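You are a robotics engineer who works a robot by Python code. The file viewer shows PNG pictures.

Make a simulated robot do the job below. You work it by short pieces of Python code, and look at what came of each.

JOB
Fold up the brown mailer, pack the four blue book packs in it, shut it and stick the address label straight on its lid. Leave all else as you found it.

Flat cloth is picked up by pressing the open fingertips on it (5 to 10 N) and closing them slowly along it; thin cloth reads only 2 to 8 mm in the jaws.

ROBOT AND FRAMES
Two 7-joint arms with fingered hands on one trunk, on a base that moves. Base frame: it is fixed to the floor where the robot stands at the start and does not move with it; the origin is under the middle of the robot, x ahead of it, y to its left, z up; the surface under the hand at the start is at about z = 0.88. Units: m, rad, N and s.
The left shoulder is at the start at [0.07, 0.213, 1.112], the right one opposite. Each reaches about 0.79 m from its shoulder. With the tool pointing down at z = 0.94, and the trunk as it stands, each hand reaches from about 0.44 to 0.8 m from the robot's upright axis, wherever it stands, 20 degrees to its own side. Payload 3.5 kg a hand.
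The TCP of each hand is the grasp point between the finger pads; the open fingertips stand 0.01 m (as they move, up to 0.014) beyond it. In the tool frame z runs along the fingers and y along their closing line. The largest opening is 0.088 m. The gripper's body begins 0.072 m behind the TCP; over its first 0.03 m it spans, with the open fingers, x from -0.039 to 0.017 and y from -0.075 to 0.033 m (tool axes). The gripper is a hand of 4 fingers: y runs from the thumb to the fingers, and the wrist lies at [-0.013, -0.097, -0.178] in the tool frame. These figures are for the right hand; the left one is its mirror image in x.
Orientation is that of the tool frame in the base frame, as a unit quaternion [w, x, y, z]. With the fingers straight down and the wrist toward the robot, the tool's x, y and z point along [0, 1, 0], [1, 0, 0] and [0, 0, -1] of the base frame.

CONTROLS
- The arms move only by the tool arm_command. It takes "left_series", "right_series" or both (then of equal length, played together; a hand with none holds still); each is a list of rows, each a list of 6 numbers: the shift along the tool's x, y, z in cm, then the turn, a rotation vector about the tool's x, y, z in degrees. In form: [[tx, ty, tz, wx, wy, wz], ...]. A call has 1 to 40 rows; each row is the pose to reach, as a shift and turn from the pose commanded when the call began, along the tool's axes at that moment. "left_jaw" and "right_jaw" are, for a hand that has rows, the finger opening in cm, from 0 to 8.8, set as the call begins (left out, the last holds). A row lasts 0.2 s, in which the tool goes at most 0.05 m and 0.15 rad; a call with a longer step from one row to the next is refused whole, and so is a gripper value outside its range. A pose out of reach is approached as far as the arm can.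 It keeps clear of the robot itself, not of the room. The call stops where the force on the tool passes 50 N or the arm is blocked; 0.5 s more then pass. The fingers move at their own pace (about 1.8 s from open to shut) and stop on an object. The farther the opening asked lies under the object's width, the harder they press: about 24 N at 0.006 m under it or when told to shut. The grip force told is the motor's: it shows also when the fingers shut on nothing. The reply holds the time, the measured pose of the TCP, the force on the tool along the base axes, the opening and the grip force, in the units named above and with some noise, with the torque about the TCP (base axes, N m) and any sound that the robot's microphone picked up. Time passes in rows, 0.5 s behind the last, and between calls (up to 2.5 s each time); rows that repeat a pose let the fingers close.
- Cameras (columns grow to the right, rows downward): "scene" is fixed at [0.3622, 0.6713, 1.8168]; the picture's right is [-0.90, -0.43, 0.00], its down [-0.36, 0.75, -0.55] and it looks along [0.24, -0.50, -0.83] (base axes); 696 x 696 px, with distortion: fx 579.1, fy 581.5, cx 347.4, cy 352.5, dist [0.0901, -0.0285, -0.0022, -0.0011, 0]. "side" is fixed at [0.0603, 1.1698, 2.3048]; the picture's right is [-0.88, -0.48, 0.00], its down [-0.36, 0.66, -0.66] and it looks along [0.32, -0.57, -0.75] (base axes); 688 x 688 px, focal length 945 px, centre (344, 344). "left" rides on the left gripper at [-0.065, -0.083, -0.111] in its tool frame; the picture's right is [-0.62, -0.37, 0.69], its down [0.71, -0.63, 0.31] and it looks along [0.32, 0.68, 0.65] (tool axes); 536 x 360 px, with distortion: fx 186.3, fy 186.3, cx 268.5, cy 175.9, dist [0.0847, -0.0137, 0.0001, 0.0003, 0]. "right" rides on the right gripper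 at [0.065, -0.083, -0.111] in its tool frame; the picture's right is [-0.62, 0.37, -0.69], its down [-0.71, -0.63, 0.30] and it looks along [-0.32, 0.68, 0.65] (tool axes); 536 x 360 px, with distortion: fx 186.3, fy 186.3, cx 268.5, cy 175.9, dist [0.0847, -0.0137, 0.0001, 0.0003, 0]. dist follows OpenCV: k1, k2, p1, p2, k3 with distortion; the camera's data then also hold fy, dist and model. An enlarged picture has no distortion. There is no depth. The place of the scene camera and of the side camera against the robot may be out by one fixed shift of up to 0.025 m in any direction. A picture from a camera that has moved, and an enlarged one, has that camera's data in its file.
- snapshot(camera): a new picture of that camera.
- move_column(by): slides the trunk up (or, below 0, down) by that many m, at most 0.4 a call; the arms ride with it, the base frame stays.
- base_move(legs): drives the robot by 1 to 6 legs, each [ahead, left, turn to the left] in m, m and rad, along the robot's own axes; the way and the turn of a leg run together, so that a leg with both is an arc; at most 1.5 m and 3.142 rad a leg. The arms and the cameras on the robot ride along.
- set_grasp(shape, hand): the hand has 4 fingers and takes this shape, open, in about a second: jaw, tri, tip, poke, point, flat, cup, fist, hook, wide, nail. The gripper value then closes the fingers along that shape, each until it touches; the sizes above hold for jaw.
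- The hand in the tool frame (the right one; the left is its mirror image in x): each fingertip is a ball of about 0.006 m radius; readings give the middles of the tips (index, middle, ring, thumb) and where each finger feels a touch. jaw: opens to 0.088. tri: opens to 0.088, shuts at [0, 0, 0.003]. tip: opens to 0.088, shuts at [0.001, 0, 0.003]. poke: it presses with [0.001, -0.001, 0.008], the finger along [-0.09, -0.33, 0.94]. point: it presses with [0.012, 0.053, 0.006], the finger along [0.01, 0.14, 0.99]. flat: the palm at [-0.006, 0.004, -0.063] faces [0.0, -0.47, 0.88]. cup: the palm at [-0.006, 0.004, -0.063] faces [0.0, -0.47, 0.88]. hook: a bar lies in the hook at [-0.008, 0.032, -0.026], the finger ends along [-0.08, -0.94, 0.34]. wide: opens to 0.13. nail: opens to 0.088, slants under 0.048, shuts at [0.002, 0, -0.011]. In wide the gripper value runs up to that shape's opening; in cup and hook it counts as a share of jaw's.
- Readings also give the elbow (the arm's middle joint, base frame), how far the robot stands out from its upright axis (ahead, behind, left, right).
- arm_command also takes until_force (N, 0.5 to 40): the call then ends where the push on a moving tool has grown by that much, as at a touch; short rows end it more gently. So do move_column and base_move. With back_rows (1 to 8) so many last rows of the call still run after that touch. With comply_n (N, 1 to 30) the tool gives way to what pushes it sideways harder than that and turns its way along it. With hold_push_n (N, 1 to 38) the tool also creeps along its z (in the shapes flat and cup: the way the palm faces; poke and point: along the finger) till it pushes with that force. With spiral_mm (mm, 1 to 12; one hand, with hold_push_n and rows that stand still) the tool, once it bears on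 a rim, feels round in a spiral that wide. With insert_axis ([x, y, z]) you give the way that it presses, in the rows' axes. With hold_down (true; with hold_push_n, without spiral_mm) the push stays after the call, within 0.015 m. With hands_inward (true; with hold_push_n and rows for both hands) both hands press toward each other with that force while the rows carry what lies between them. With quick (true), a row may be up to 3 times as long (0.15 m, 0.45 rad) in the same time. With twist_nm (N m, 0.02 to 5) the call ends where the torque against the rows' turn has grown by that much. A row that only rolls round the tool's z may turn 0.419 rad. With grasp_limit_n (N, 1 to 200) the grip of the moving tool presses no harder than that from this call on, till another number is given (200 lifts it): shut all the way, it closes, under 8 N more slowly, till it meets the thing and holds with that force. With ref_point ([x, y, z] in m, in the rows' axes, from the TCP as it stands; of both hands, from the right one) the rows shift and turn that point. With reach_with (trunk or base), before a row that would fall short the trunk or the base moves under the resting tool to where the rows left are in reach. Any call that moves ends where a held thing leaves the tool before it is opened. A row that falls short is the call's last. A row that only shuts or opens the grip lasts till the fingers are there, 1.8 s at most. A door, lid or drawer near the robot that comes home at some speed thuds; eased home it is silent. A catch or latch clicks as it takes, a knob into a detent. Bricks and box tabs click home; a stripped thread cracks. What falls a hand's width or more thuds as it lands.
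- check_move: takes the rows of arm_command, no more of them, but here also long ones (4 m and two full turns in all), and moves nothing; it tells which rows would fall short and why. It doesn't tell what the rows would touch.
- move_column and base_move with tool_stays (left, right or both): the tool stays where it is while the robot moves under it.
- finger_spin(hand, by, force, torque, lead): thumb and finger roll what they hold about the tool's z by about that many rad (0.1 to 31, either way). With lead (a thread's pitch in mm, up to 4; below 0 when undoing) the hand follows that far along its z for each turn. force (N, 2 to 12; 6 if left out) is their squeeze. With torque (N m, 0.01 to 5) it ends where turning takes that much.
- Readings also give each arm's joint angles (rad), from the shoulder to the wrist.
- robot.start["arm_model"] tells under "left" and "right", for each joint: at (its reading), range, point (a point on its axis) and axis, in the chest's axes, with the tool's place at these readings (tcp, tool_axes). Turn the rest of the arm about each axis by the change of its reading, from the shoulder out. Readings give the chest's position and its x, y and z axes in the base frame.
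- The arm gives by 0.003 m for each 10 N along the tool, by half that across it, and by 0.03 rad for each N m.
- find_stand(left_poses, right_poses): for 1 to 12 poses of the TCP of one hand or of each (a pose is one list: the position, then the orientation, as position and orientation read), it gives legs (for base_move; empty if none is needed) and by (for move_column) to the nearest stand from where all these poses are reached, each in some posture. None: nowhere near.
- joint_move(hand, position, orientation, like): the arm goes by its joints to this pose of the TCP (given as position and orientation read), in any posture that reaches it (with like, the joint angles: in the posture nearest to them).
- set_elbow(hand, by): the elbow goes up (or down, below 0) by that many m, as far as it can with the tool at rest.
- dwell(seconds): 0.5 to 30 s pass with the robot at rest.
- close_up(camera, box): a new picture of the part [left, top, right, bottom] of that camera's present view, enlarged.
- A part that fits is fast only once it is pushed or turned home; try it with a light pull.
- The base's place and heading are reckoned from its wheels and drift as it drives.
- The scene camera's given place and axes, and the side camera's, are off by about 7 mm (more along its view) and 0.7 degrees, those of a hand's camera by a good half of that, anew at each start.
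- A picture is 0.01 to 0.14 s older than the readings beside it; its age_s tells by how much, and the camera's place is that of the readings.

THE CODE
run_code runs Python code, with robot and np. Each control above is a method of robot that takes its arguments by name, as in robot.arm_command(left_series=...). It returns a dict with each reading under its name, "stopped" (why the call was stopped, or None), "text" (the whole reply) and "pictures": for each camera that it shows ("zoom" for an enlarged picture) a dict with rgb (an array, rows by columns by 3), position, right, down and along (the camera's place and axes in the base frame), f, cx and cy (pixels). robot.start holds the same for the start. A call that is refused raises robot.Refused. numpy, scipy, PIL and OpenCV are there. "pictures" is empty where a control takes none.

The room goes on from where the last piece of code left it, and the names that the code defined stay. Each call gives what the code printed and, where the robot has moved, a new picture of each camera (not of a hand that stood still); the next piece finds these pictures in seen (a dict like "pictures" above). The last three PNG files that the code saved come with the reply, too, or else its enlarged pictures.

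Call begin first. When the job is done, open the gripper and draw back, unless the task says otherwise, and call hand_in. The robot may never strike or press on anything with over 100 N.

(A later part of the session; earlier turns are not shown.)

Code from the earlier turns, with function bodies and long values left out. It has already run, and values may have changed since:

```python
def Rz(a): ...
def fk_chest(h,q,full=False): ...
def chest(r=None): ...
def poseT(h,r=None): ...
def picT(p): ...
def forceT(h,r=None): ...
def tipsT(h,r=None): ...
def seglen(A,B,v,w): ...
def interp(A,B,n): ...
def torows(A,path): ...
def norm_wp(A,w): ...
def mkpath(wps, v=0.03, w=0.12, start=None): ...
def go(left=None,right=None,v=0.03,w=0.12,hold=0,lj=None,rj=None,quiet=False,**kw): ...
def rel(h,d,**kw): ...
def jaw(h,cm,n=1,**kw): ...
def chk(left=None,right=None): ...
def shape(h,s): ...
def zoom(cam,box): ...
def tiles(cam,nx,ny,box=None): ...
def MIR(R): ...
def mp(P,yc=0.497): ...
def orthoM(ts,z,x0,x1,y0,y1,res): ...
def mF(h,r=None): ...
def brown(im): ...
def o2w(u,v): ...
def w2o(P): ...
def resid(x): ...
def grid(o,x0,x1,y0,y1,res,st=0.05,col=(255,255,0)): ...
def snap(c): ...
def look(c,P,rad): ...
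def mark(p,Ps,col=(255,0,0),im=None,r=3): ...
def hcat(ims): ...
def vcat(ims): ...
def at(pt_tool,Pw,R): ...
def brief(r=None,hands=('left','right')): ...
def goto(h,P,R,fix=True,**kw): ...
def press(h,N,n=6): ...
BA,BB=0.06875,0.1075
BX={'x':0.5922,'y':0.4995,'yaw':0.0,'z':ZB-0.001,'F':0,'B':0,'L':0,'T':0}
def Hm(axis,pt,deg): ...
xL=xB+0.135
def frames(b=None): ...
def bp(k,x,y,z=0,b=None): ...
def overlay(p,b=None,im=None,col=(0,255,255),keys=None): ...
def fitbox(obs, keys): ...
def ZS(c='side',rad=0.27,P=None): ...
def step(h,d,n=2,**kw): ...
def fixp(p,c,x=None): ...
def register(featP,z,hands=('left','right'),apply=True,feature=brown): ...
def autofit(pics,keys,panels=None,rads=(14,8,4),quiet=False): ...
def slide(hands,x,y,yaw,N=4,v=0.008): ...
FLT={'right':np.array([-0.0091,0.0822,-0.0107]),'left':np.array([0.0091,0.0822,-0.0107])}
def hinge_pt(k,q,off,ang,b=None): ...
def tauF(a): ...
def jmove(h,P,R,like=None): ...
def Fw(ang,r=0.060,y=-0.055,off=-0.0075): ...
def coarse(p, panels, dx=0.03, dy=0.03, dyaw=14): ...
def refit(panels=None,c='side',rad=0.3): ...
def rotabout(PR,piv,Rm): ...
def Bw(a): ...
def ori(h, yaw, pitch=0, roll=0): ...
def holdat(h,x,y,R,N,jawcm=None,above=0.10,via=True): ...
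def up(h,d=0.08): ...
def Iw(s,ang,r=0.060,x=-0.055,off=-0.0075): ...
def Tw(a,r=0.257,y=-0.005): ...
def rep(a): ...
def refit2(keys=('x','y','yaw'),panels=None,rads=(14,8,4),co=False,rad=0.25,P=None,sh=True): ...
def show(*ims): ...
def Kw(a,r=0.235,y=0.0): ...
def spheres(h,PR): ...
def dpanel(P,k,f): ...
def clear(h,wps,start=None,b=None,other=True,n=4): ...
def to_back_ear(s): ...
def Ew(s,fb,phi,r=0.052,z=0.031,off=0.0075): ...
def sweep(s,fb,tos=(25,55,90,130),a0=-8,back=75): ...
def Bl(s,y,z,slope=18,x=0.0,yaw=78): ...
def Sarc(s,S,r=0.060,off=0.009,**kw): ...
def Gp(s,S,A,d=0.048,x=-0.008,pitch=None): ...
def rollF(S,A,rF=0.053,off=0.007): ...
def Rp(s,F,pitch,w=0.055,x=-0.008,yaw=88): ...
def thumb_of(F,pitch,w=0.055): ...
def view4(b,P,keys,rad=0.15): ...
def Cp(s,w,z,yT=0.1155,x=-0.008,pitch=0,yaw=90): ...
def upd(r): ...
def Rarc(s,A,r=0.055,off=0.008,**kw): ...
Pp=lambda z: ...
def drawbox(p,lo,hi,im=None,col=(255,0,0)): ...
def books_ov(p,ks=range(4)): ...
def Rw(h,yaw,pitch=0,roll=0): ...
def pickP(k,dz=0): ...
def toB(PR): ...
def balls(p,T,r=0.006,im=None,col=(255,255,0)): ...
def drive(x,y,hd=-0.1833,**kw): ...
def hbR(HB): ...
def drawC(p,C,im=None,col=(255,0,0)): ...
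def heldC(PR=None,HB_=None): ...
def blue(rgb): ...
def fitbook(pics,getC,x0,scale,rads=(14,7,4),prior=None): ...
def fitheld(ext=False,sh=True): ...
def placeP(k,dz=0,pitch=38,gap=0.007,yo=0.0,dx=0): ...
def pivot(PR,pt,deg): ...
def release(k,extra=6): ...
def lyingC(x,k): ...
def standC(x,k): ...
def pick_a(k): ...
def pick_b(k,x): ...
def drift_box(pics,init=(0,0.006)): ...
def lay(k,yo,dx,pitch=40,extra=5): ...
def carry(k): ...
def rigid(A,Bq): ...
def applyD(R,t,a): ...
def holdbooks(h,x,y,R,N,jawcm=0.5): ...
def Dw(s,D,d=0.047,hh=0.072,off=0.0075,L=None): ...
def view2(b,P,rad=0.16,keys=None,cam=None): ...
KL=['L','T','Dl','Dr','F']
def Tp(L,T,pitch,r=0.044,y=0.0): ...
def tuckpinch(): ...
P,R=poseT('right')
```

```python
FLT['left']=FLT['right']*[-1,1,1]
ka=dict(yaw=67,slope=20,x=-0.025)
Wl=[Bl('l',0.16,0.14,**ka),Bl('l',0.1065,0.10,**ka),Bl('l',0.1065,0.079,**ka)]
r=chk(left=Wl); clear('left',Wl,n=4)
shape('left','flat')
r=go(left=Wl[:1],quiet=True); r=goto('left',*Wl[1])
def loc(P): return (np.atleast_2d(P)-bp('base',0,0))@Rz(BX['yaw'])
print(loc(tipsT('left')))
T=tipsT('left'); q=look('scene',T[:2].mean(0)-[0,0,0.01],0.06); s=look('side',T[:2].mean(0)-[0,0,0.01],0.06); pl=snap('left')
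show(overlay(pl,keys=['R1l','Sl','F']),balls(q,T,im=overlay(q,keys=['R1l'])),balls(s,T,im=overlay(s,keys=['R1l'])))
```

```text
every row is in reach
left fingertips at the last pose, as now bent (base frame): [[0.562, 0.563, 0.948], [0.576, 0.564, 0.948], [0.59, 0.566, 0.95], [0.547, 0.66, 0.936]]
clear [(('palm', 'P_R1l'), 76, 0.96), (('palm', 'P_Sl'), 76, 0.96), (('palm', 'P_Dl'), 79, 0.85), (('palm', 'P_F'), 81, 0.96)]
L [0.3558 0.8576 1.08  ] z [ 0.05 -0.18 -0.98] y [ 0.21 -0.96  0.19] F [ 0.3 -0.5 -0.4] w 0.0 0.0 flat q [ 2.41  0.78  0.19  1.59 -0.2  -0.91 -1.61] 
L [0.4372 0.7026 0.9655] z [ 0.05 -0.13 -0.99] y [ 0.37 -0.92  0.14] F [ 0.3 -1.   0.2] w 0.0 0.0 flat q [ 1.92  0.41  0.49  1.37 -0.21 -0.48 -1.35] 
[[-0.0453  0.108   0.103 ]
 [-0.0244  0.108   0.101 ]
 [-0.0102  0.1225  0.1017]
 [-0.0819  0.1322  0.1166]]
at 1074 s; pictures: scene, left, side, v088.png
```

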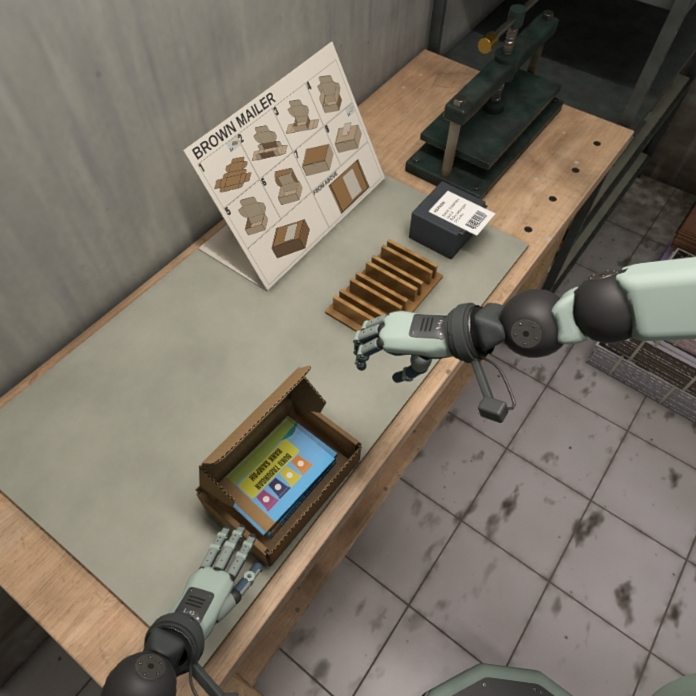

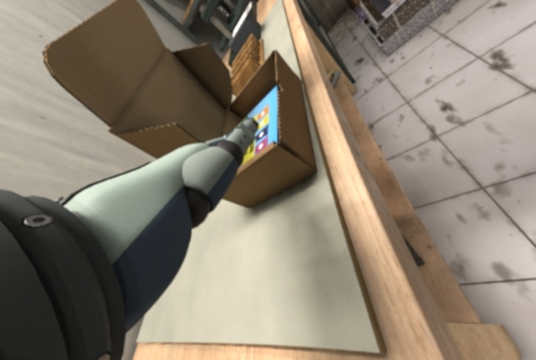

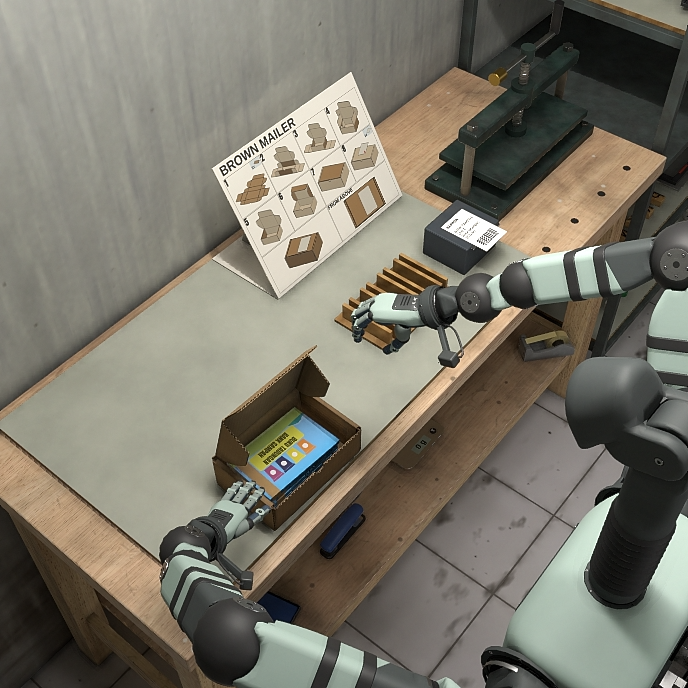

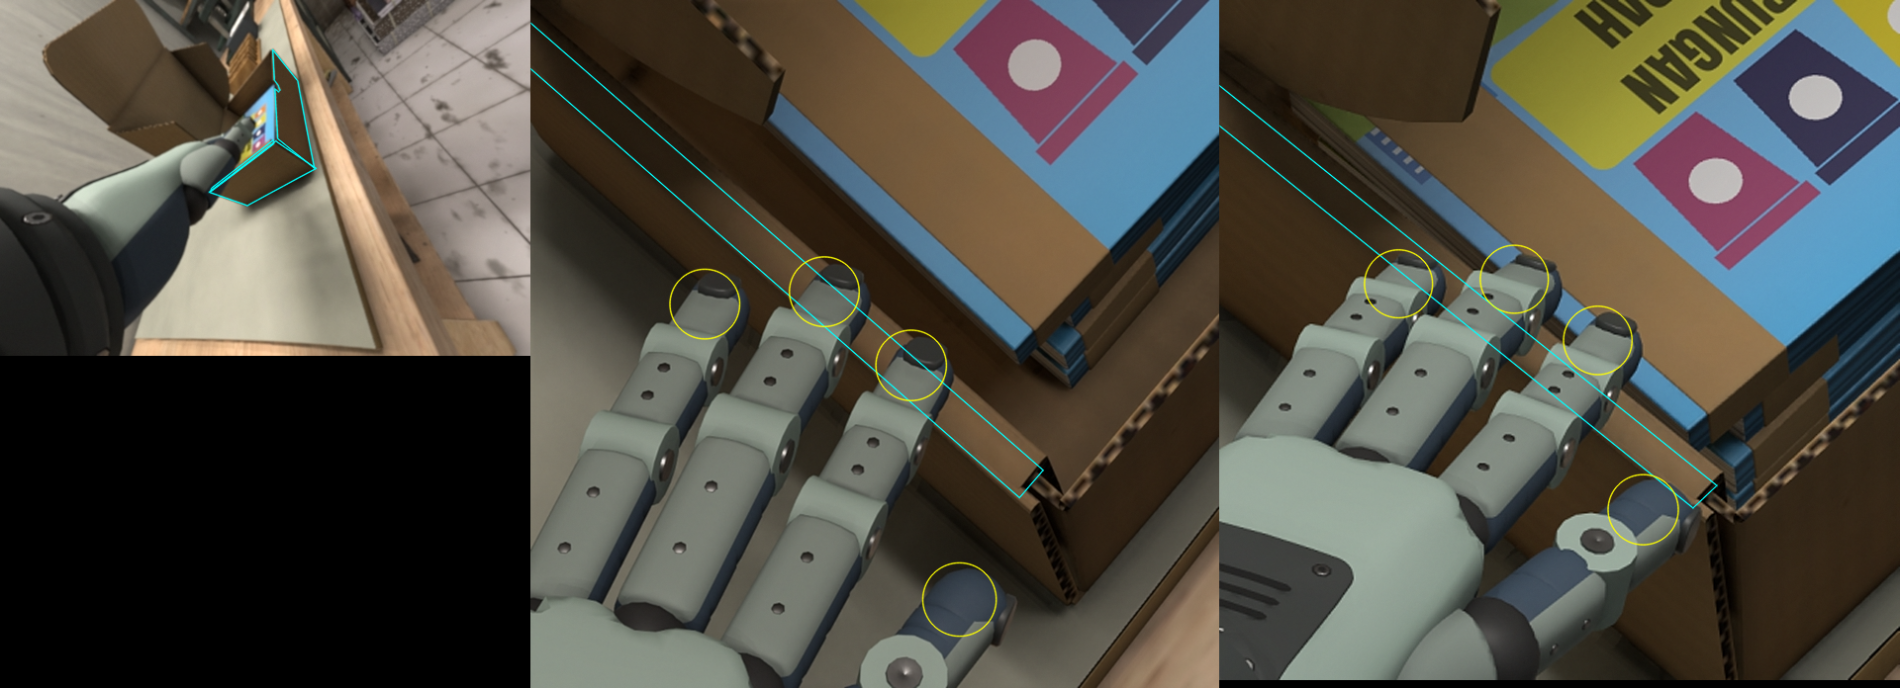

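```python
r=goto('left',*Bl('l',0.1060,0.090,**ka),v=0.006)
P,R=poseT('left')
r=go(left=[(P+[0,0,-0.022],R)],v=0.002,until_force=10,hold=2)
r=upd(robot.dwell(seconds=0.5)); brief(r,('left',)); print(loc(tipsT('left')))
def Tp(L,T,pitch,r=0.048,y=-0.02):
    b=dict(BX,L=L,T=T); R=ori('right',0,pitch)@Rz(4).T
    return at([-0.004,-0.001,0.003],bp('T',xL+r,y,0,b),R)
P,R=Tp(BX['L'],BX['T'],36)
seq=[(17,40,48),(14,58,58),(10,76,66),(6,94,74),(3,112,80)]
Wt=[(P-R[:,2]*0.06,R),(P,R)]+[Tp(*s_) for s_ in seq]
r=chk(right=Wt); clear('right',Wt,n=6)
r=go(right=Wt[:1],rj=3.2,quiet=True); r=goto('right',P-R[:,2]*0.03,R)
V=view2(BX,bp('base',0.03,0.0,0.15),rad=0.17,keys=['F','T','L'],cam=('left','right'))
```

```text
L [0.4372 0.7012 0.9559] z [ 0.06 -0.13 -0.99] y [ 0.37 -0.92  0.14] F [-0.5 -0.2 -0.2] w 0.0 0.2 flat q [ 1.89  0.4   0.49  1.37 -0.22 -0.45 -1.37] 
L [0.4387 0.7015 0.937 ] z [ 0.07 -0.14 -0.99] y [ 0.37 -0.92  0.16] Fm [-0.7  1.3  4.6] w 0.0809 0.1 flat q [ 1.83  0.4   0.49  1.33 -0.26 -0.44 -1.39] {'touch': [[-0.0111, 0.0821, -0.0159], [0.0083, 0.0906, -0.0154], None, None]}
L [0.4381 0.7024 0.9384] z [ 0.07 -0.15 -0.99] y [ 0.37 -0.92  0.16] Fm [-0.6  0.5  4.8] w 0.0 0.0 flat q [ 1.83  0.4   0.49  1.33 -0.26 -0.44 -1.39] {'touch': [None, [0.0096, 0.0903, -0.014], None, None]}
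[[-0.0458  0.1086  0.0787]
 [-0.0245  0.1082  0.0763]
 [-0.0101  0.1227  0.0769]
 [-0.0821  0.1328  0.09  ]]
every row is in reach
right fingertips at the last pose, as now bent (base frame): [[0.621, 0.401, 1.103], [0.619, 0.387, 1.105], [0.613, 0.374, 1.107], [0.611, 0.395, 1.058]]
clear [(('cam', 'P_F'), 33, 0.97), (('palm', 'P_T'), 39, 0.87), (('flange', 'P_F'), 51, 0.97), (('palm2', 'P_T'), 57, 0.57), (('wrist', 'P_F'), 58, 0.97), (('cam', 'P_R2l'), 59, 0.97)]
R [0.4931 0.5013 1.1624] z [ 0.59 -0.01 -0.81] y [0.81 0.06 0.58] F [-0.6  0.5 -0.3] w 0.0329 0.0 jaw q [ 2.53 -0.08  0.37  1.9   0.48  0.61  0.2 ]
at 1083 s; pictures: scene, right, left, side, v089.png
```

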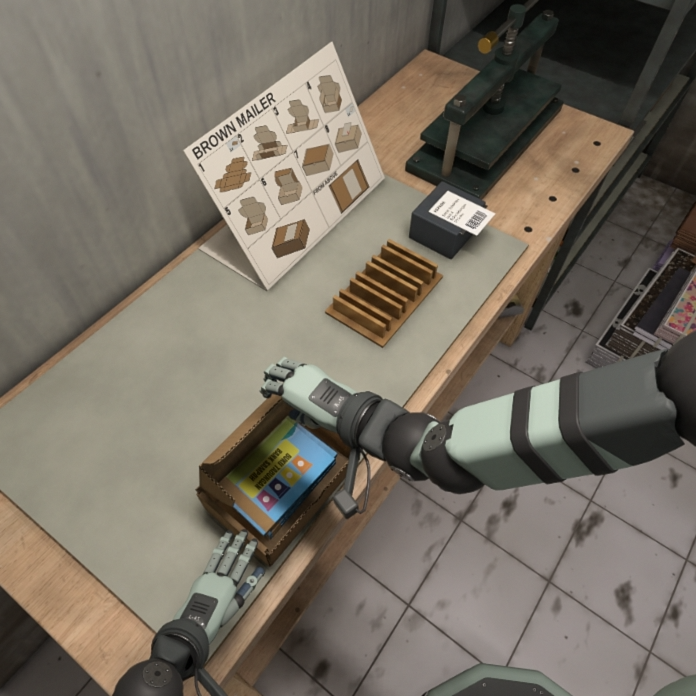

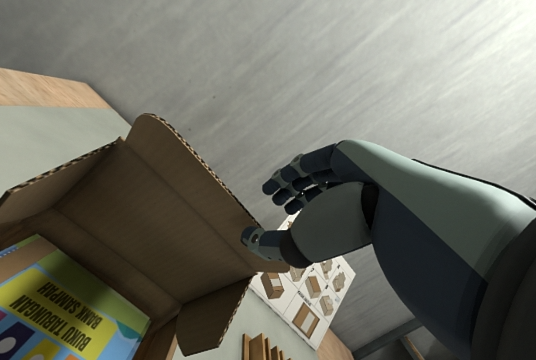

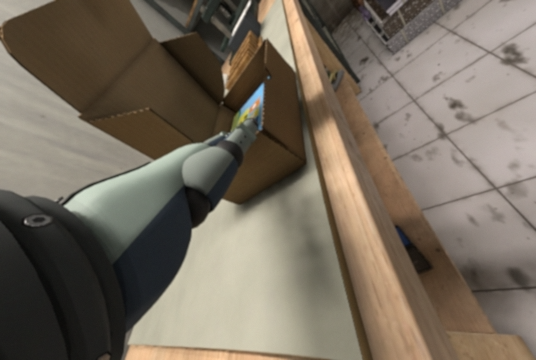

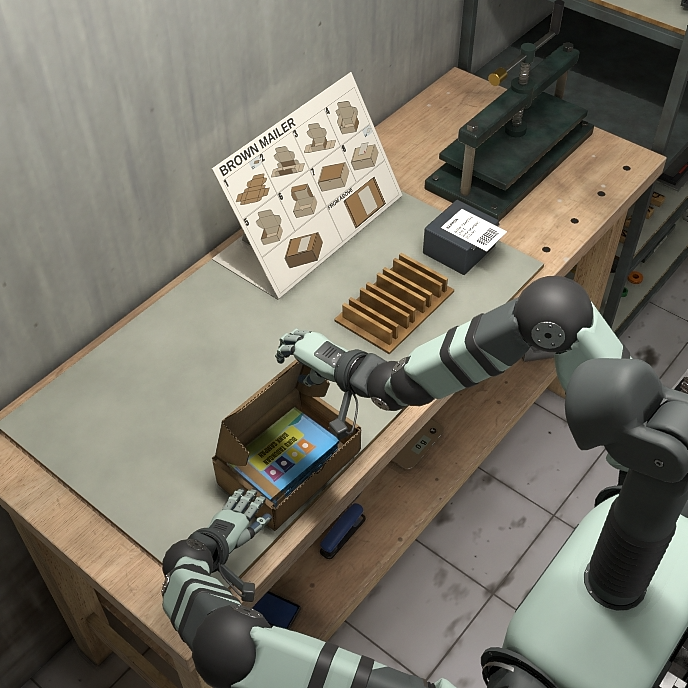

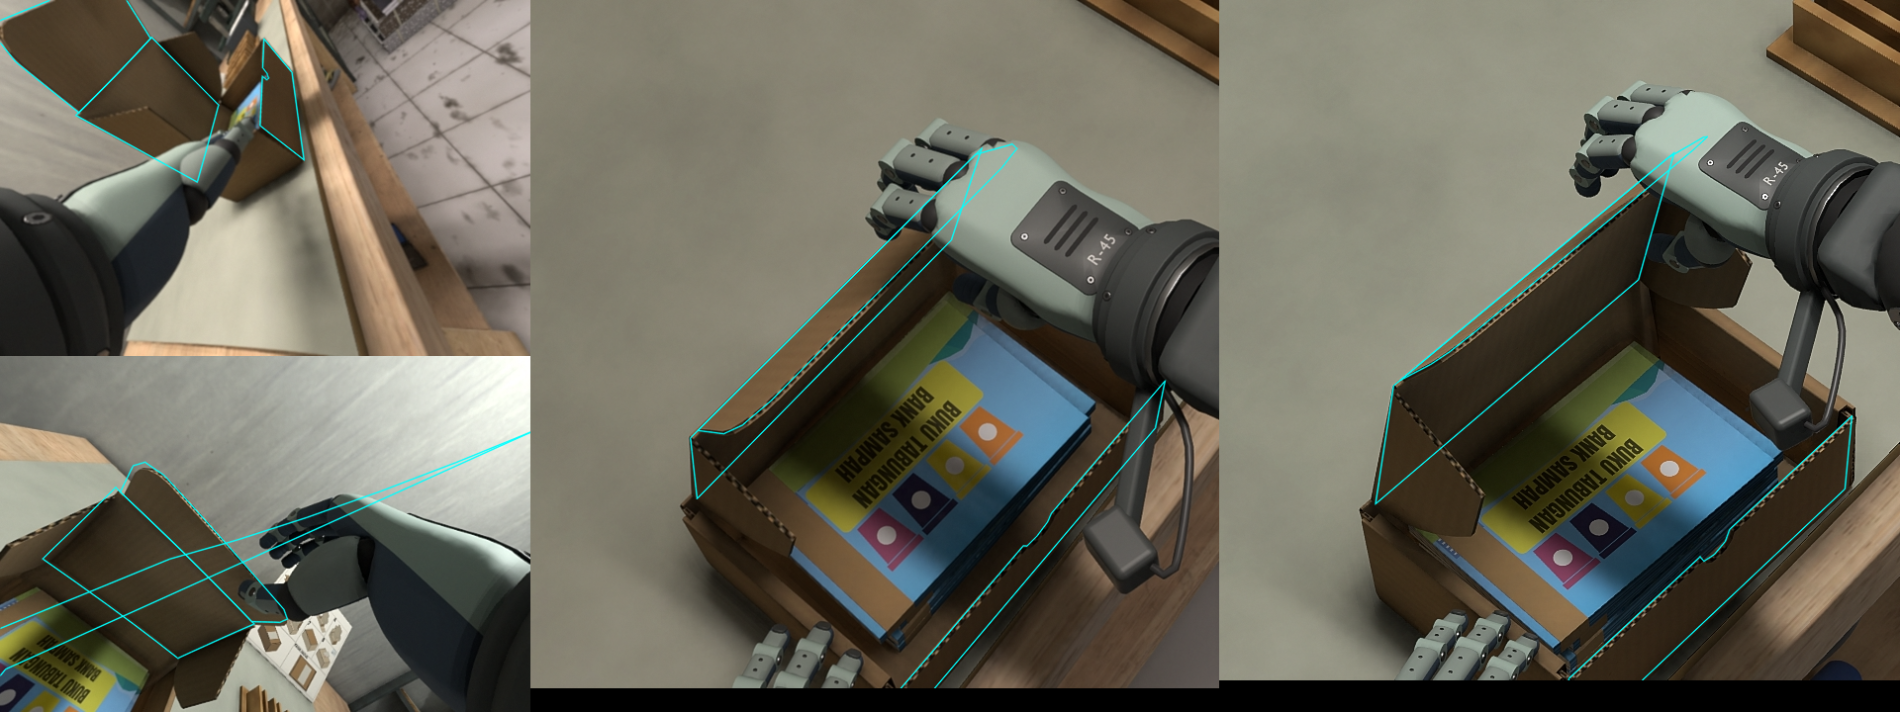

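```python
P,R=poseT('left'); r=go(left=[(P+[0,0,-0.005],R)],v=0.002,hold=3); print(loc(tipsT('left')))
r=go(right=Wt[1:2],v=0.008,until_force=3,hold=2)
r=jaw('right',0,n=4,grasp_limit_n=24)
for s_ in seq[:3]:
    r=go(right=[Tp(*s_)],v=0.004,w=0.05,hold=3); print('  L',mF('left').round(1))
    if r['stopped'] or np.linalg.norm(mF('right'))>20: break
V=view2(dict(BX,L=s_[0],T=s_[1]),bp('base',0.03,0.0,0.13),rad=0.17,keys=KL+['Sl'],cam=('left','right'))
```

```text
L [0.4387 0.7029 0.9363] z [ 0.08 -0.16 -0.98] y [ 0.37 -0.91  0.18] Fm [-0.7  2.8  9.6] w 0.0805 0.1 flat q [ 1.82  0.41  0.49  1.33 -0.27 -0.43 -1.39] {'touch': [[-0.0105, 0.0821, -0.0166], [0.0086, 0.0909, -0.0137], None, None]}
[[-0.0455  0.1093  0.0779]
 [-0.0243  0.1077  0.0755]
 [-0.0096  0.124   0.0763]
 [-0.0817  0.1339  0.0885]]
R [0.5132 0.5012 1.1373] z [ 0.59 -0.01 -0.81] y [0.8  0.05 0.59] Fm [-0.1 -0.1 -0. ] w 0.0329 0.0 jaw q [ 2.42 -0.09  0.34  1.81  0.45  0.65  0.18] 
R [0.5133 0.5011 1.1372] z [ 0.59 -0.01 -0.81] y [0.81 0.05 0.59] Fm [ 0.2 -0.1  0.1] w 0.0 23.7 jaw q [ 2.42 -0.09  0.34  1.81  0.45  0.65  0.18] {'touch': [[0.0059, -0.0021, 0.003], [-0.0086, -0.003, 0.0028], [-0.023, -0.0032, 0.0], [0.001, -0.0047, 0.0018]]}
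R [0.5028 0.5023 1.1313] z [ 0.75 -0.01 -0.67] y [0.67 0.06 0.74] Fm [-2.2 -2.6  4.8] w 0.0 24.1 jaw q [ 2.31 -0.13  0.38  1.87  0.71  0.98  0.39] {'touch': [[0.0056, -0.0022, 0.0038], [-0.0067, -0.0025, 0.0028], [-0.0218, -0.004, 0.0006], [0.0009, -0.0048, 0.0019]]}
  L [0.2 4.2 9.4]
R [0.5047 0.5017 1.119 ] z [ 0.85 -0.01 -0.53] y [0.53 0.06 0.85] Fm [-4.  -3.5  8.6] w 0.0 24.1 jaw q [ 2.11 -0.07  0.49  1.79  1.06  1.26  0.56] {'touch': [[0.0046, -0.0019, 0.0023], [-0.0096, -0.0035, 0.0033], [-0.0236, -0.0046, 0.0005], [-0.0014, -0.0054, 0.0023]]}
  L [0.7 4.2 8. ]
R [0.5136 0.502  1.1082] z [ 0.92 -0.01 -0.4 ] y [0.4  0.07 0.91] Fm [-2.9 -3.5  7.3] w 0.0 23.7 jaw q [1.89 0.03 0.64 1.64 1.27 1.53 0.56] {'touch': [[0.0049, -0.0012, 0.0038], [-0.0126, -0.0016, 0.005], [-0.0236, -0.0044, 0.001], [0.0008, -0.0061, 0.0005]]}
  L [0.8 4.4 7.7]
at 1095 s; pictures: scene, right, left, side, v090.png
```

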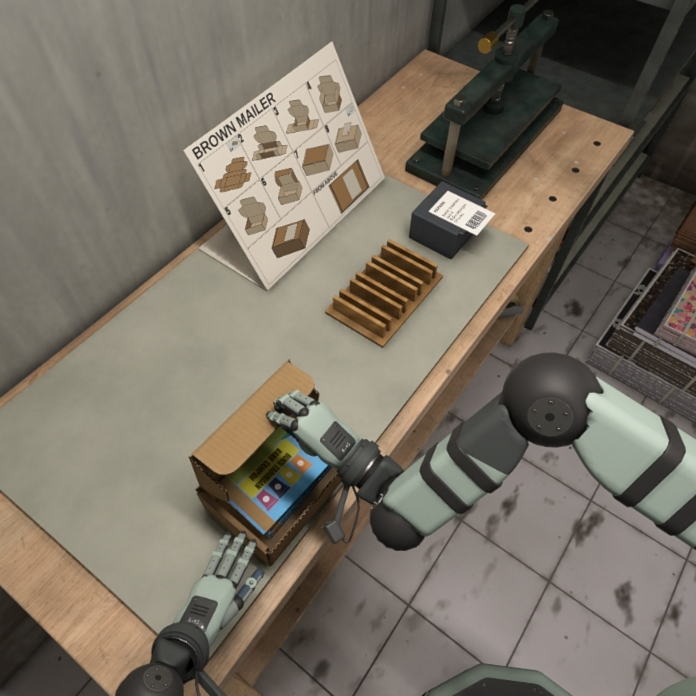

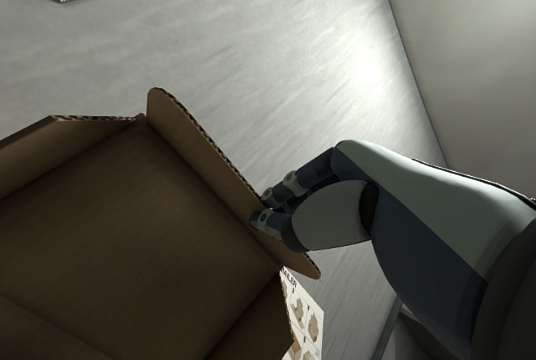

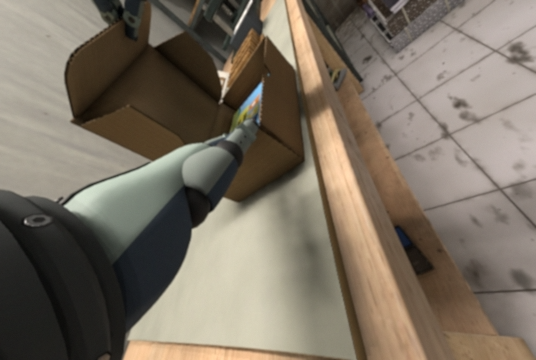

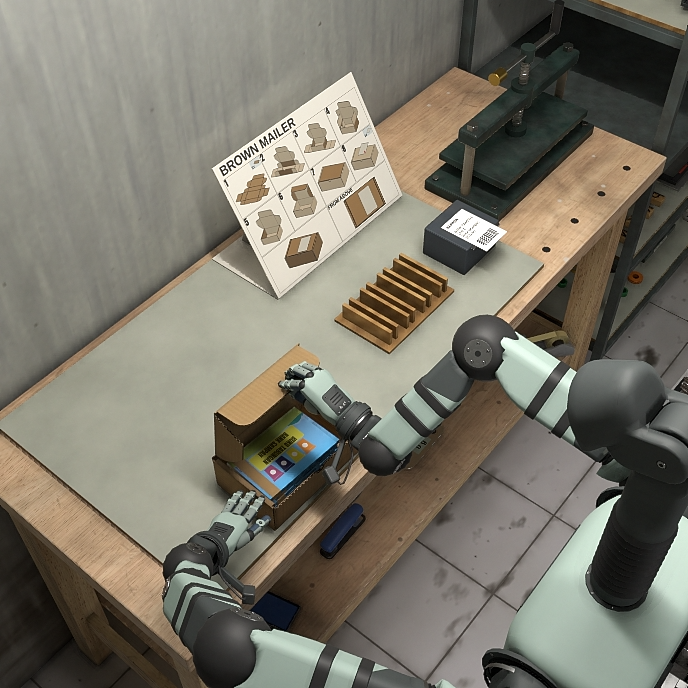

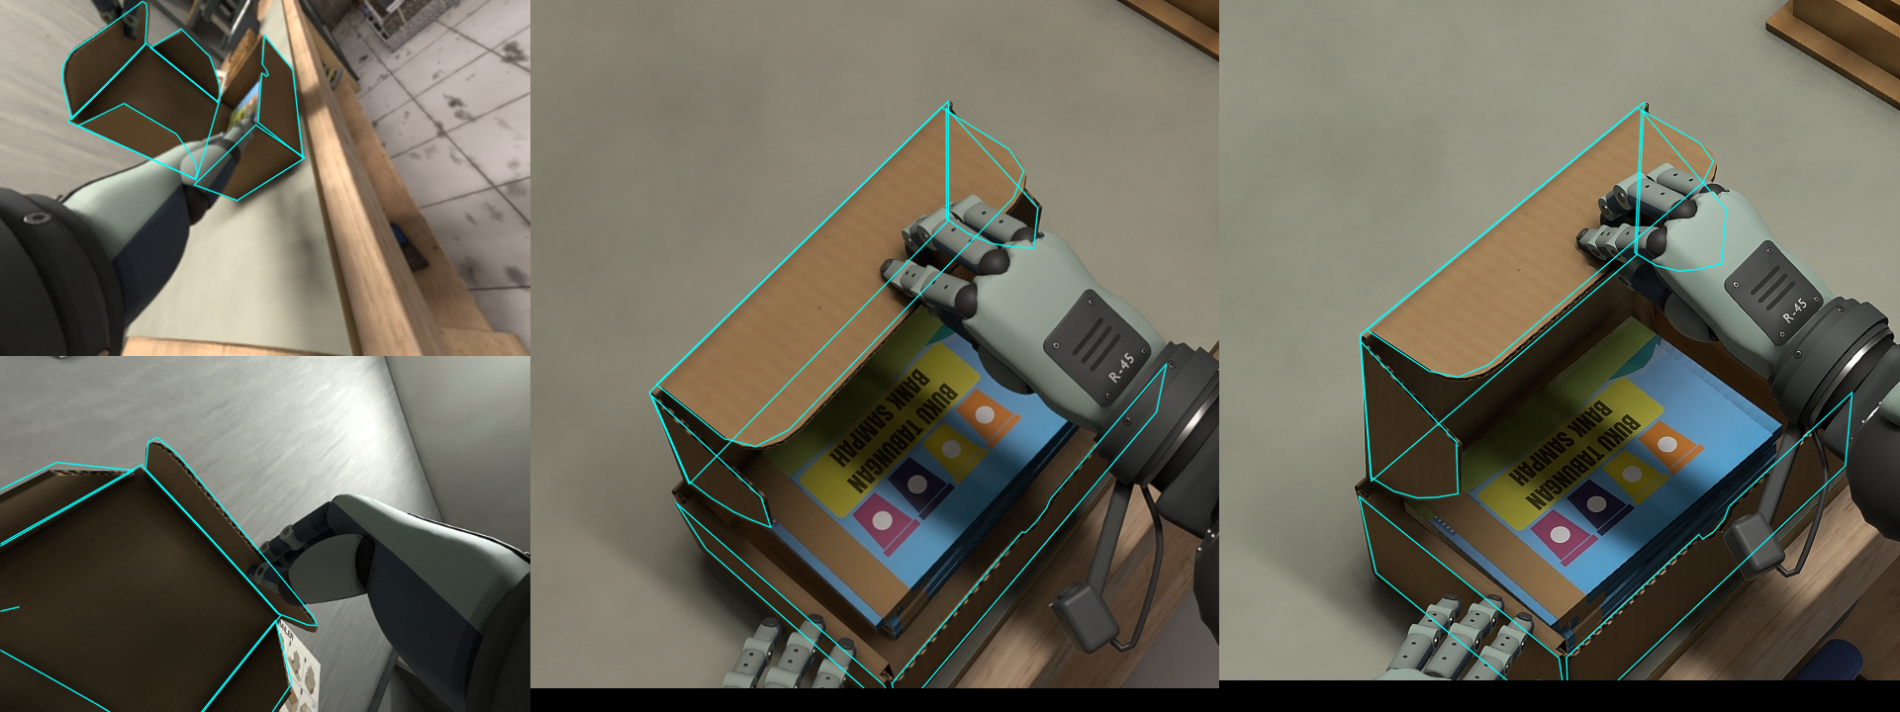

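```python
for s_ in [(7,94,76),(4,104,81),(2,113,85)]:
    r=go(right=[Tp(*s_)],v=0.004,w=0.05,hold=3); print('  L',mF('left').round(1))
    if r['stopped'] or np.linalg.norm(mF('right'))>16: break
V=view2(dict(BX,L=s_[0],T=s_[1]),bp('base',0.03,0.0,0.13),rad=0.17,keys=KL+['Sl'],cam=('left','right'))
```

```text
R [0.5152 0.5027 1.0961] z [ 0.97 -0.02 -0.24] y [0.24 0.06 0.97] Fm [-2.5 -4.5  7.8] w 0.0 23.8 jaw q [1.73 0.08 0.71 1.51 1.18 1.79 0.42] {'touch': [[0.0055, -0.0014, 0.0036], [-0.0088, -0.0008, 0.0065], [-0.0234, -0.0041, 0.0008], [-0.0002, -0.0072, -0.0017]]}
  L [0.7 4.5 8. ]
R [0.5252 0.4997 1.0914] z [ 0.99 -0.01 -0.15] y [0.15 0.07 0.99] Fm [-2.6 -2.6  9.2] w 0.0 23.4 jaw q [1.68 0.02 0.62 1.37 1.12 1.83 0.45] {'touch': [[0.0051, -0.0008, 0.0042], [-0.0085, -0.0004, 0.0077], [-0.0217, -0.0041, 0.0004], [0.0008, -0.0075, -0.002]]}
  L [1.  3.8 8.6]
R [0.5339 0.5025 1.0842] z [ 1.   -0.02 -0.08] y [0.08 0.07 0.99] Fm [-2.6 -5.8 12.5] w 0.0 24.3 jaw q [ 1.62 -0.03  0.56  1.24  1.07  1.85  0.46] {'touch': [[0.0043, 0.0003, 0.0048], [-0.0105, 0.001, 0.0085], [-0.0217, -0.0046, 0.001], [0.001, -0.0087, -0.0055]]}
  L [0.5 4.5 7.7]
at 1100 s; pictures: scene, right, side, v091.png
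```

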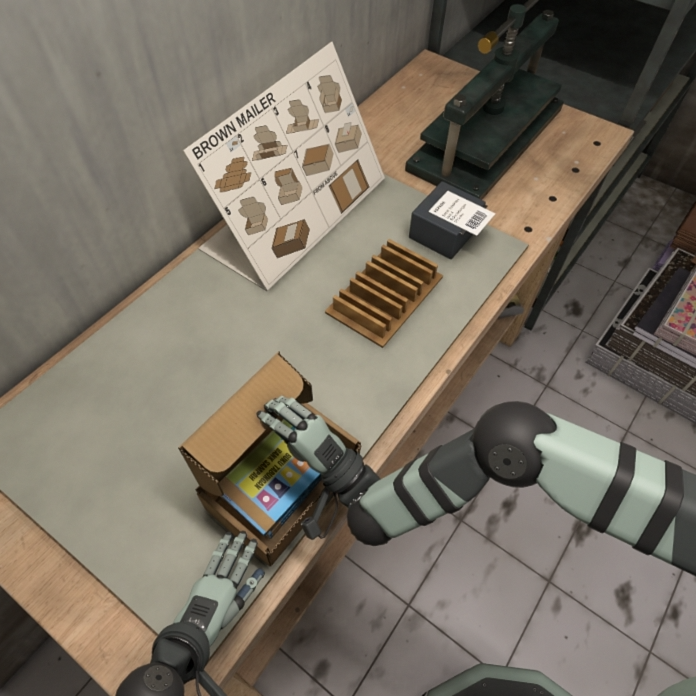

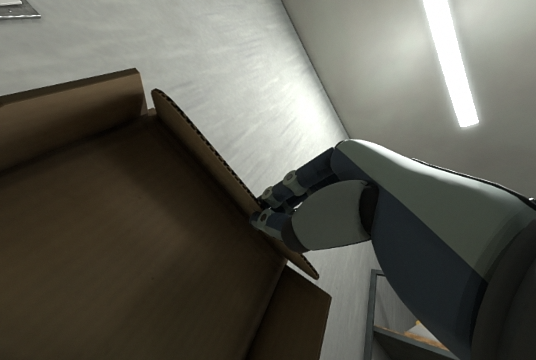

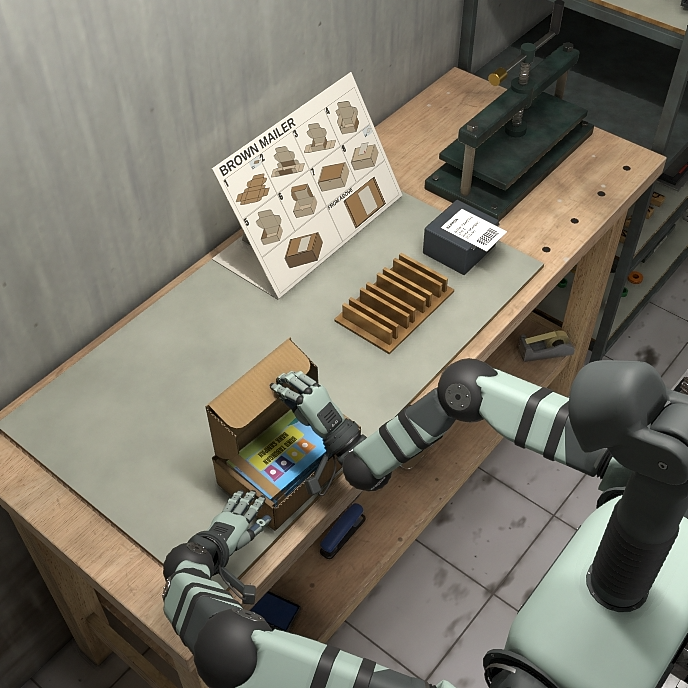

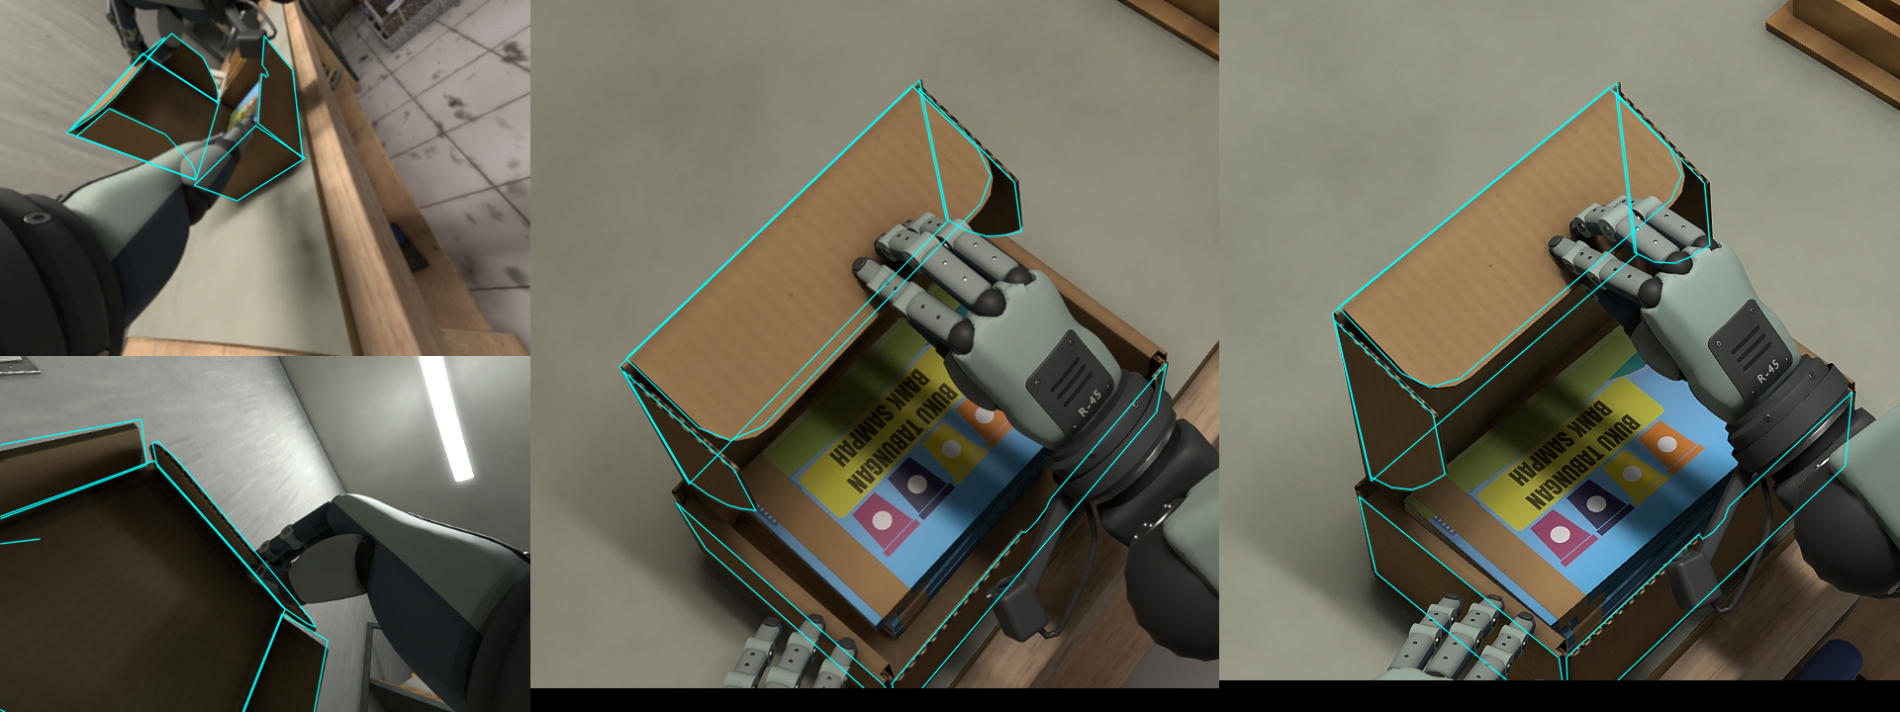

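```python
r=go(right=[Tp(6,100,82),Tp(11,86,78),Tp(14,76,74)],v=0.005,w=0.06,hold=3)
r=jaw('right',3.5,n=2)
P,R=poseT('right'); r=go(right=[(P-R[:,2]*0.05+[0,0,0.0],R)],v=0.012)
P,R=poseT('right'); r=go(right=[(P+[-0.02,-0.03,0.05],ori('right',5,45)),(np.array([0.42,0.36,1.19]),ori('right',30,5))],v=0.025)
BX.update(L=14,T=72)
ps,pc=refit2(('x','y','yaw','L','T'),panels=['L','T','Dl','Dr','F','Sl','Sr'],rads=(20,10,5),rad=0.2,P=bp('base',0.02,0,0.1))
r=upd(robot.dwell(seconds=0.5)); brief(r)
```

```text
R [0.5014 0.5025 1.0987] z [ 0.96 -0.01 -0.29] y [0.29 0.06 0.96] Fm [-0.9 -5.1  3.3] w 0.0 23.5 jaw q [1.76 0.14 0.76 1.63 1.19 1.8  0.37] {'touch': [[0.0047, -0.001, 0.0034], [-0.0104, -0.0028, 0.0061], [-0.0227, -0.0034, 0.0025], [0.0007, -0.0066, -0.0012]]}
R [0.5029 0.5034 1.0974] z [ 0.96 -0.01 -0.29] y [0.29 0.06 0.96] Fm [-0.4 -1.1  0.9] w 0.0344 0.3 jaw q [1.76 0.14 0.76 1.63 1.19 1.8  0.36] 
R [0.4541 0.5043 1.112 ] z [ 0.95 -0.01 -0.3 ] y [0.3  0.06 0.95] F [0.  0.4 0.4] w 0.0344 0.0 jaw q [1.73 0.33 0.96 1.9  1.13 1.94 0.08] 
R [0.4205 0.3606 1.1893] z [ 0.08  0.04 -1.  ] y [0.87 0.48 0.09] F [-0.5 -0.3  0.7] w 0.0344 0.0 jaw q [ 2.72  0.68  0.39  1.78  0.39 -0.37 -0.88] 
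{'x': 0.4884, 'y': 0.5171, 'yaw': -0.6937, 'L': 9.9471, 'T': 84.2165} n 577 mad 0.49
L [0.4391 0.7028 0.9347] z [ 0.08 -0.16 -0.98] y [ 0.37 -0.91  0.18] Fm [-0.3  4.9  9. ] w 0.0 0.0 flat q [ 1.82  0.41  0.49  1.33 -0.27 -0.43 -1.39] {'touch': [None, [0.0063, 0.094, -0.0147], None, None]}
R [0.4203 0.3607 1.1892] z [ 0.08  0.04 -1.  ] y [0.87 0.48 0.09] Fm [0.5 0.  0.2] w 0.0344 0.0 jaw q [ 2.72  0.68  0.38  1.78  0.39 -0.36 -0.88]
at 1109 s; pictures: scene, right, side, v092.png
```

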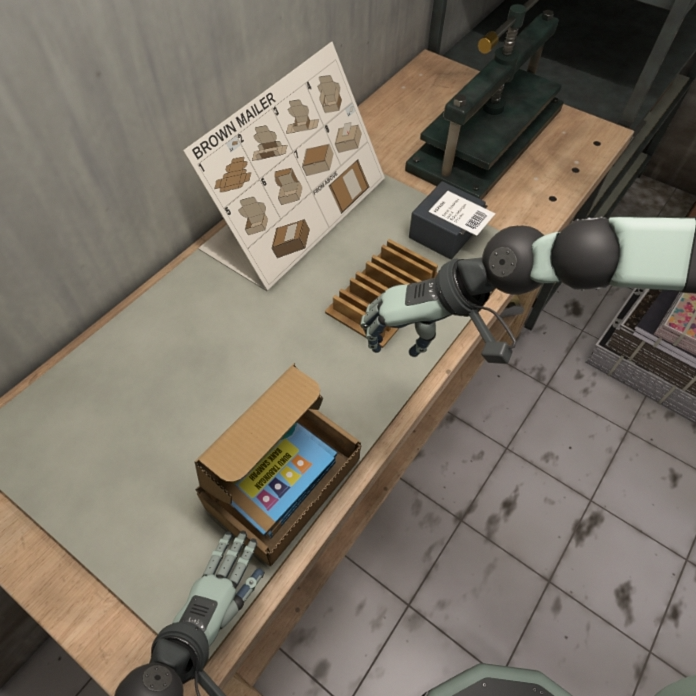

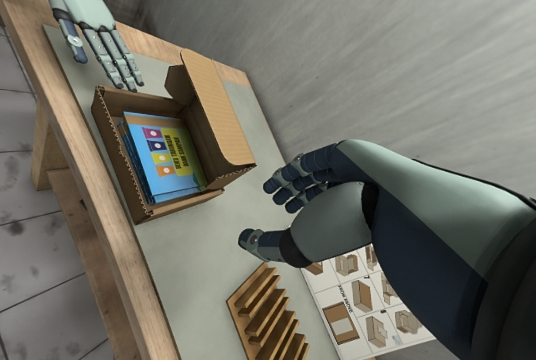

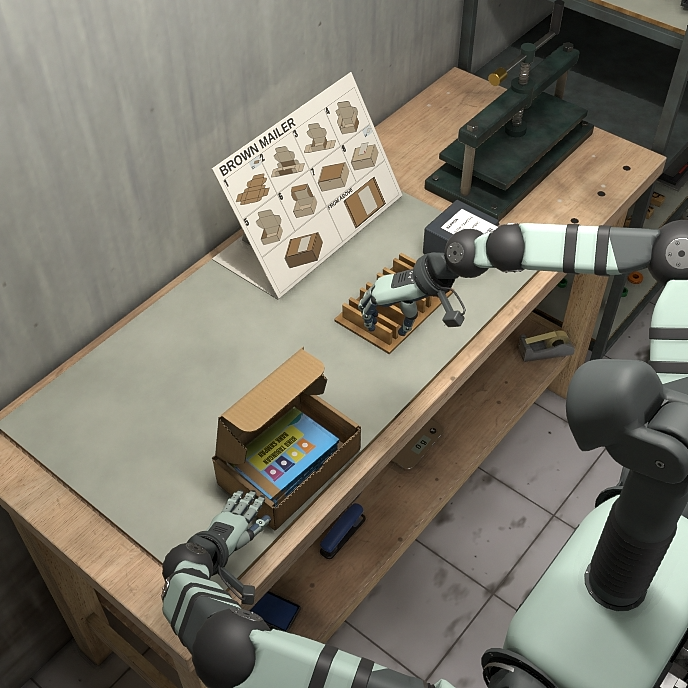

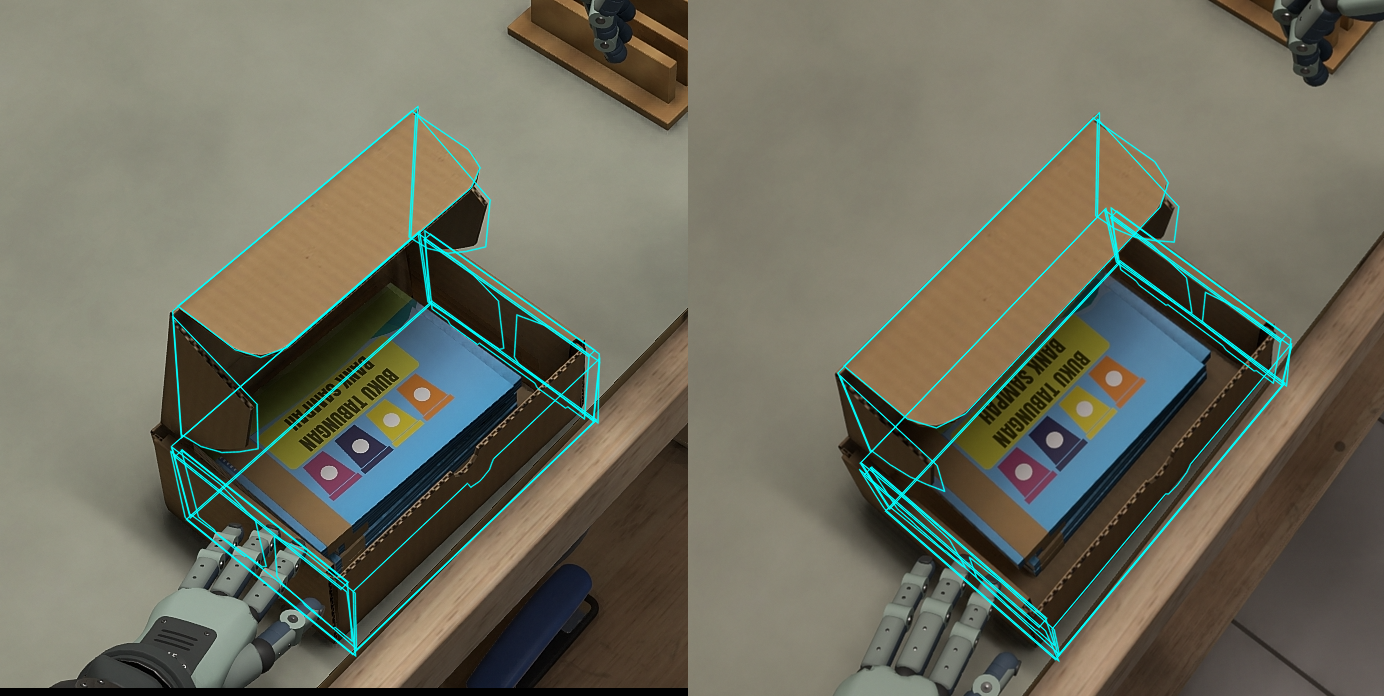

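```python
BX.update(x=0.5009,y=0.5182,yaw=-0.9,L=15,T=74)
pr=snap('right'); pl=snap('left')
autofit([ps,pc,pr,pl],['L','T'],panels=['L','T','Dl','Dr'],rads=(10,5,3))
P,R=poseT('left'); r=go(left=[(P+[0,0,0.012],R)],v=0.004,quiet=True)
r=goto('left',*Bl('l',0.1050,0.087,**ka),v=0.004); print(loc(tipsT('left')))
P,R=poseT('left'); r=go(left=[(P+[0,0,-0.021],R)],v=0.002,until_force=12,hold=3); print(loc(tipsT('left')))
HX=np.array([BA+0.071*np.cos(np.radians(85.7)),0.0708])
def geo(th,T,r=0.038):
    t=np.radians(th); a=np.radians(T-th); cr=HX+0.135*np.array([-np.cos(t),np.sin(t)]); u=np.array([-np.cos(a),-np.sin(a)]); n=np.array([-np.sin(a),np.cos(a)])
    return cr,cr+0.064*u,cr+r*u+0.007*n
def Cl(th,T,r=0.038,w=0.05,pmax=24):
    cr,tip,tc=geo(th,T,r); t=np.radians(th); nl=np.array([np.sin(t),np.cos(t)]); pt=pmax
    ps_=np.arange(-15,40,0.25); hgt=[(tc+(w+0.012)*np.array([np.cos(np.radians(p)),np.sin(np.radians(p))])-HX)@nl-0.0075 for p in ps_]
    pc_=ps_[np.argmin(np.abs(hgt))] if hgt[0]<0 else -15
    pt=pc_ if th<=34 else max(pc_,np.interp(th,[34,60],[14,20]))
    print(th,T,'tip',tip.round(4),'thumb',tc.round(4),'pitch',pt,pc_)
    return at([0,-w/2-0.006,0.003],bp('base',tc[0],0.0,tc[1]),ori('right',0,pt))
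th0=94.3-BX['L']
cs=[(th0,BX['T']),(70,82),(60,90),(50,96),(41,101),(34,104),(29,104),(25,104),(21,102)]
Wc=[Cl(*c) for c in cs]
r=chk(right=[(Wc[0][0]+[0,0,0.04],Wc[0][1])]+Wc)
show(overlay(ps,keys=KL+['Sl']),overlay(pc,keys=KL+['Sl']),vcat([overlay(pl,keys=KL),overlay(pr,keys=KL)]))
```

```text
{'L': 14.9105, 'T': 78.567} n 718 mad 0.8
L [0.4382 0.7015 0.9519] z [ 0.05 -0.12 -0.99] y [ 0.37 -0.92  0.13] F [ 0.6 -0.3  0.5] w 0.0 0.0 flat q [ 1.89  0.39  0.48  1.35 -0.22 -0.46 -1.36] 
[[-0.045   0.1064  0.0902]
 [-0.0243  0.1061  0.0862]
 [-0.0094  0.1209  0.0877]
 [-0.081   0.131   0.1028]]
L [0.44   0.7009 0.9377] z [ 0.07 -0.15 -0.99] y [ 0.36 -0.92  0.16] Fm [-0.7  1.5  7.4] w 0.0806 0.0 flat q [ 1.83  0.4   0.48  1.32 -0.27 -0.45 -1.38] {'touch': [[-0.0103, 0.082, -0.0161], [0.0091, 0.0898, -0.0148], None, None]}
[[-0.044   0.1072  0.0761]
 [-0.0222  0.1066  0.0763]
 [-0.0081  0.1212  0.0762]
 [-0.08    0.1316  0.0895]]
79.38946100650601 78.56701391574389 tip [-0.0148  0.2044] thumb [0.0113 0.211 ] pitch 20.0 -15
70 82 tip [-0.0347  0.1844] thumb [-0.0107  0.1966] pitch 20.0 -15
60 90 tip [-0.0489  0.1557] thumb [-0.0298  0.1748] pitch 20.0 -12.75
50 96 tip [-0.0572  0.1282] thumb [-0.0441  0.1517] pitch 17.692307692307693 -2.0
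41 101 tip [-0.0598  0.1039] thumb [-0.0529  0.13  ] pitch 15.615384615384615 7.0
34 104 tip [-0.0597  0.0862] thumb [-0.0574  0.113 ] pitch 14.0 14.0
29 104 tip [-0.0606  0.0744] thumb [-0.0606  0.1014] pitch 19.0 19.0
25 104 tip [-0.0605  0.065 ] thumb [-0.0624  0.0919] pitch 23.0 23.0
21 102 tip [-0.062  0.056] thumb [-0.0648  0.0827] pitch 27.0 27.0
every row is in reach
right fingertips at the last pose, as now bent (base frame): [[0.571, 0.428, 1.002], [0.568, 0.414, 1.002], [0.565, 0.401, 1.005], [0.529, 0.431, 0.981]]
at 1116 s; pictures: scene, left, side, v093.png
```

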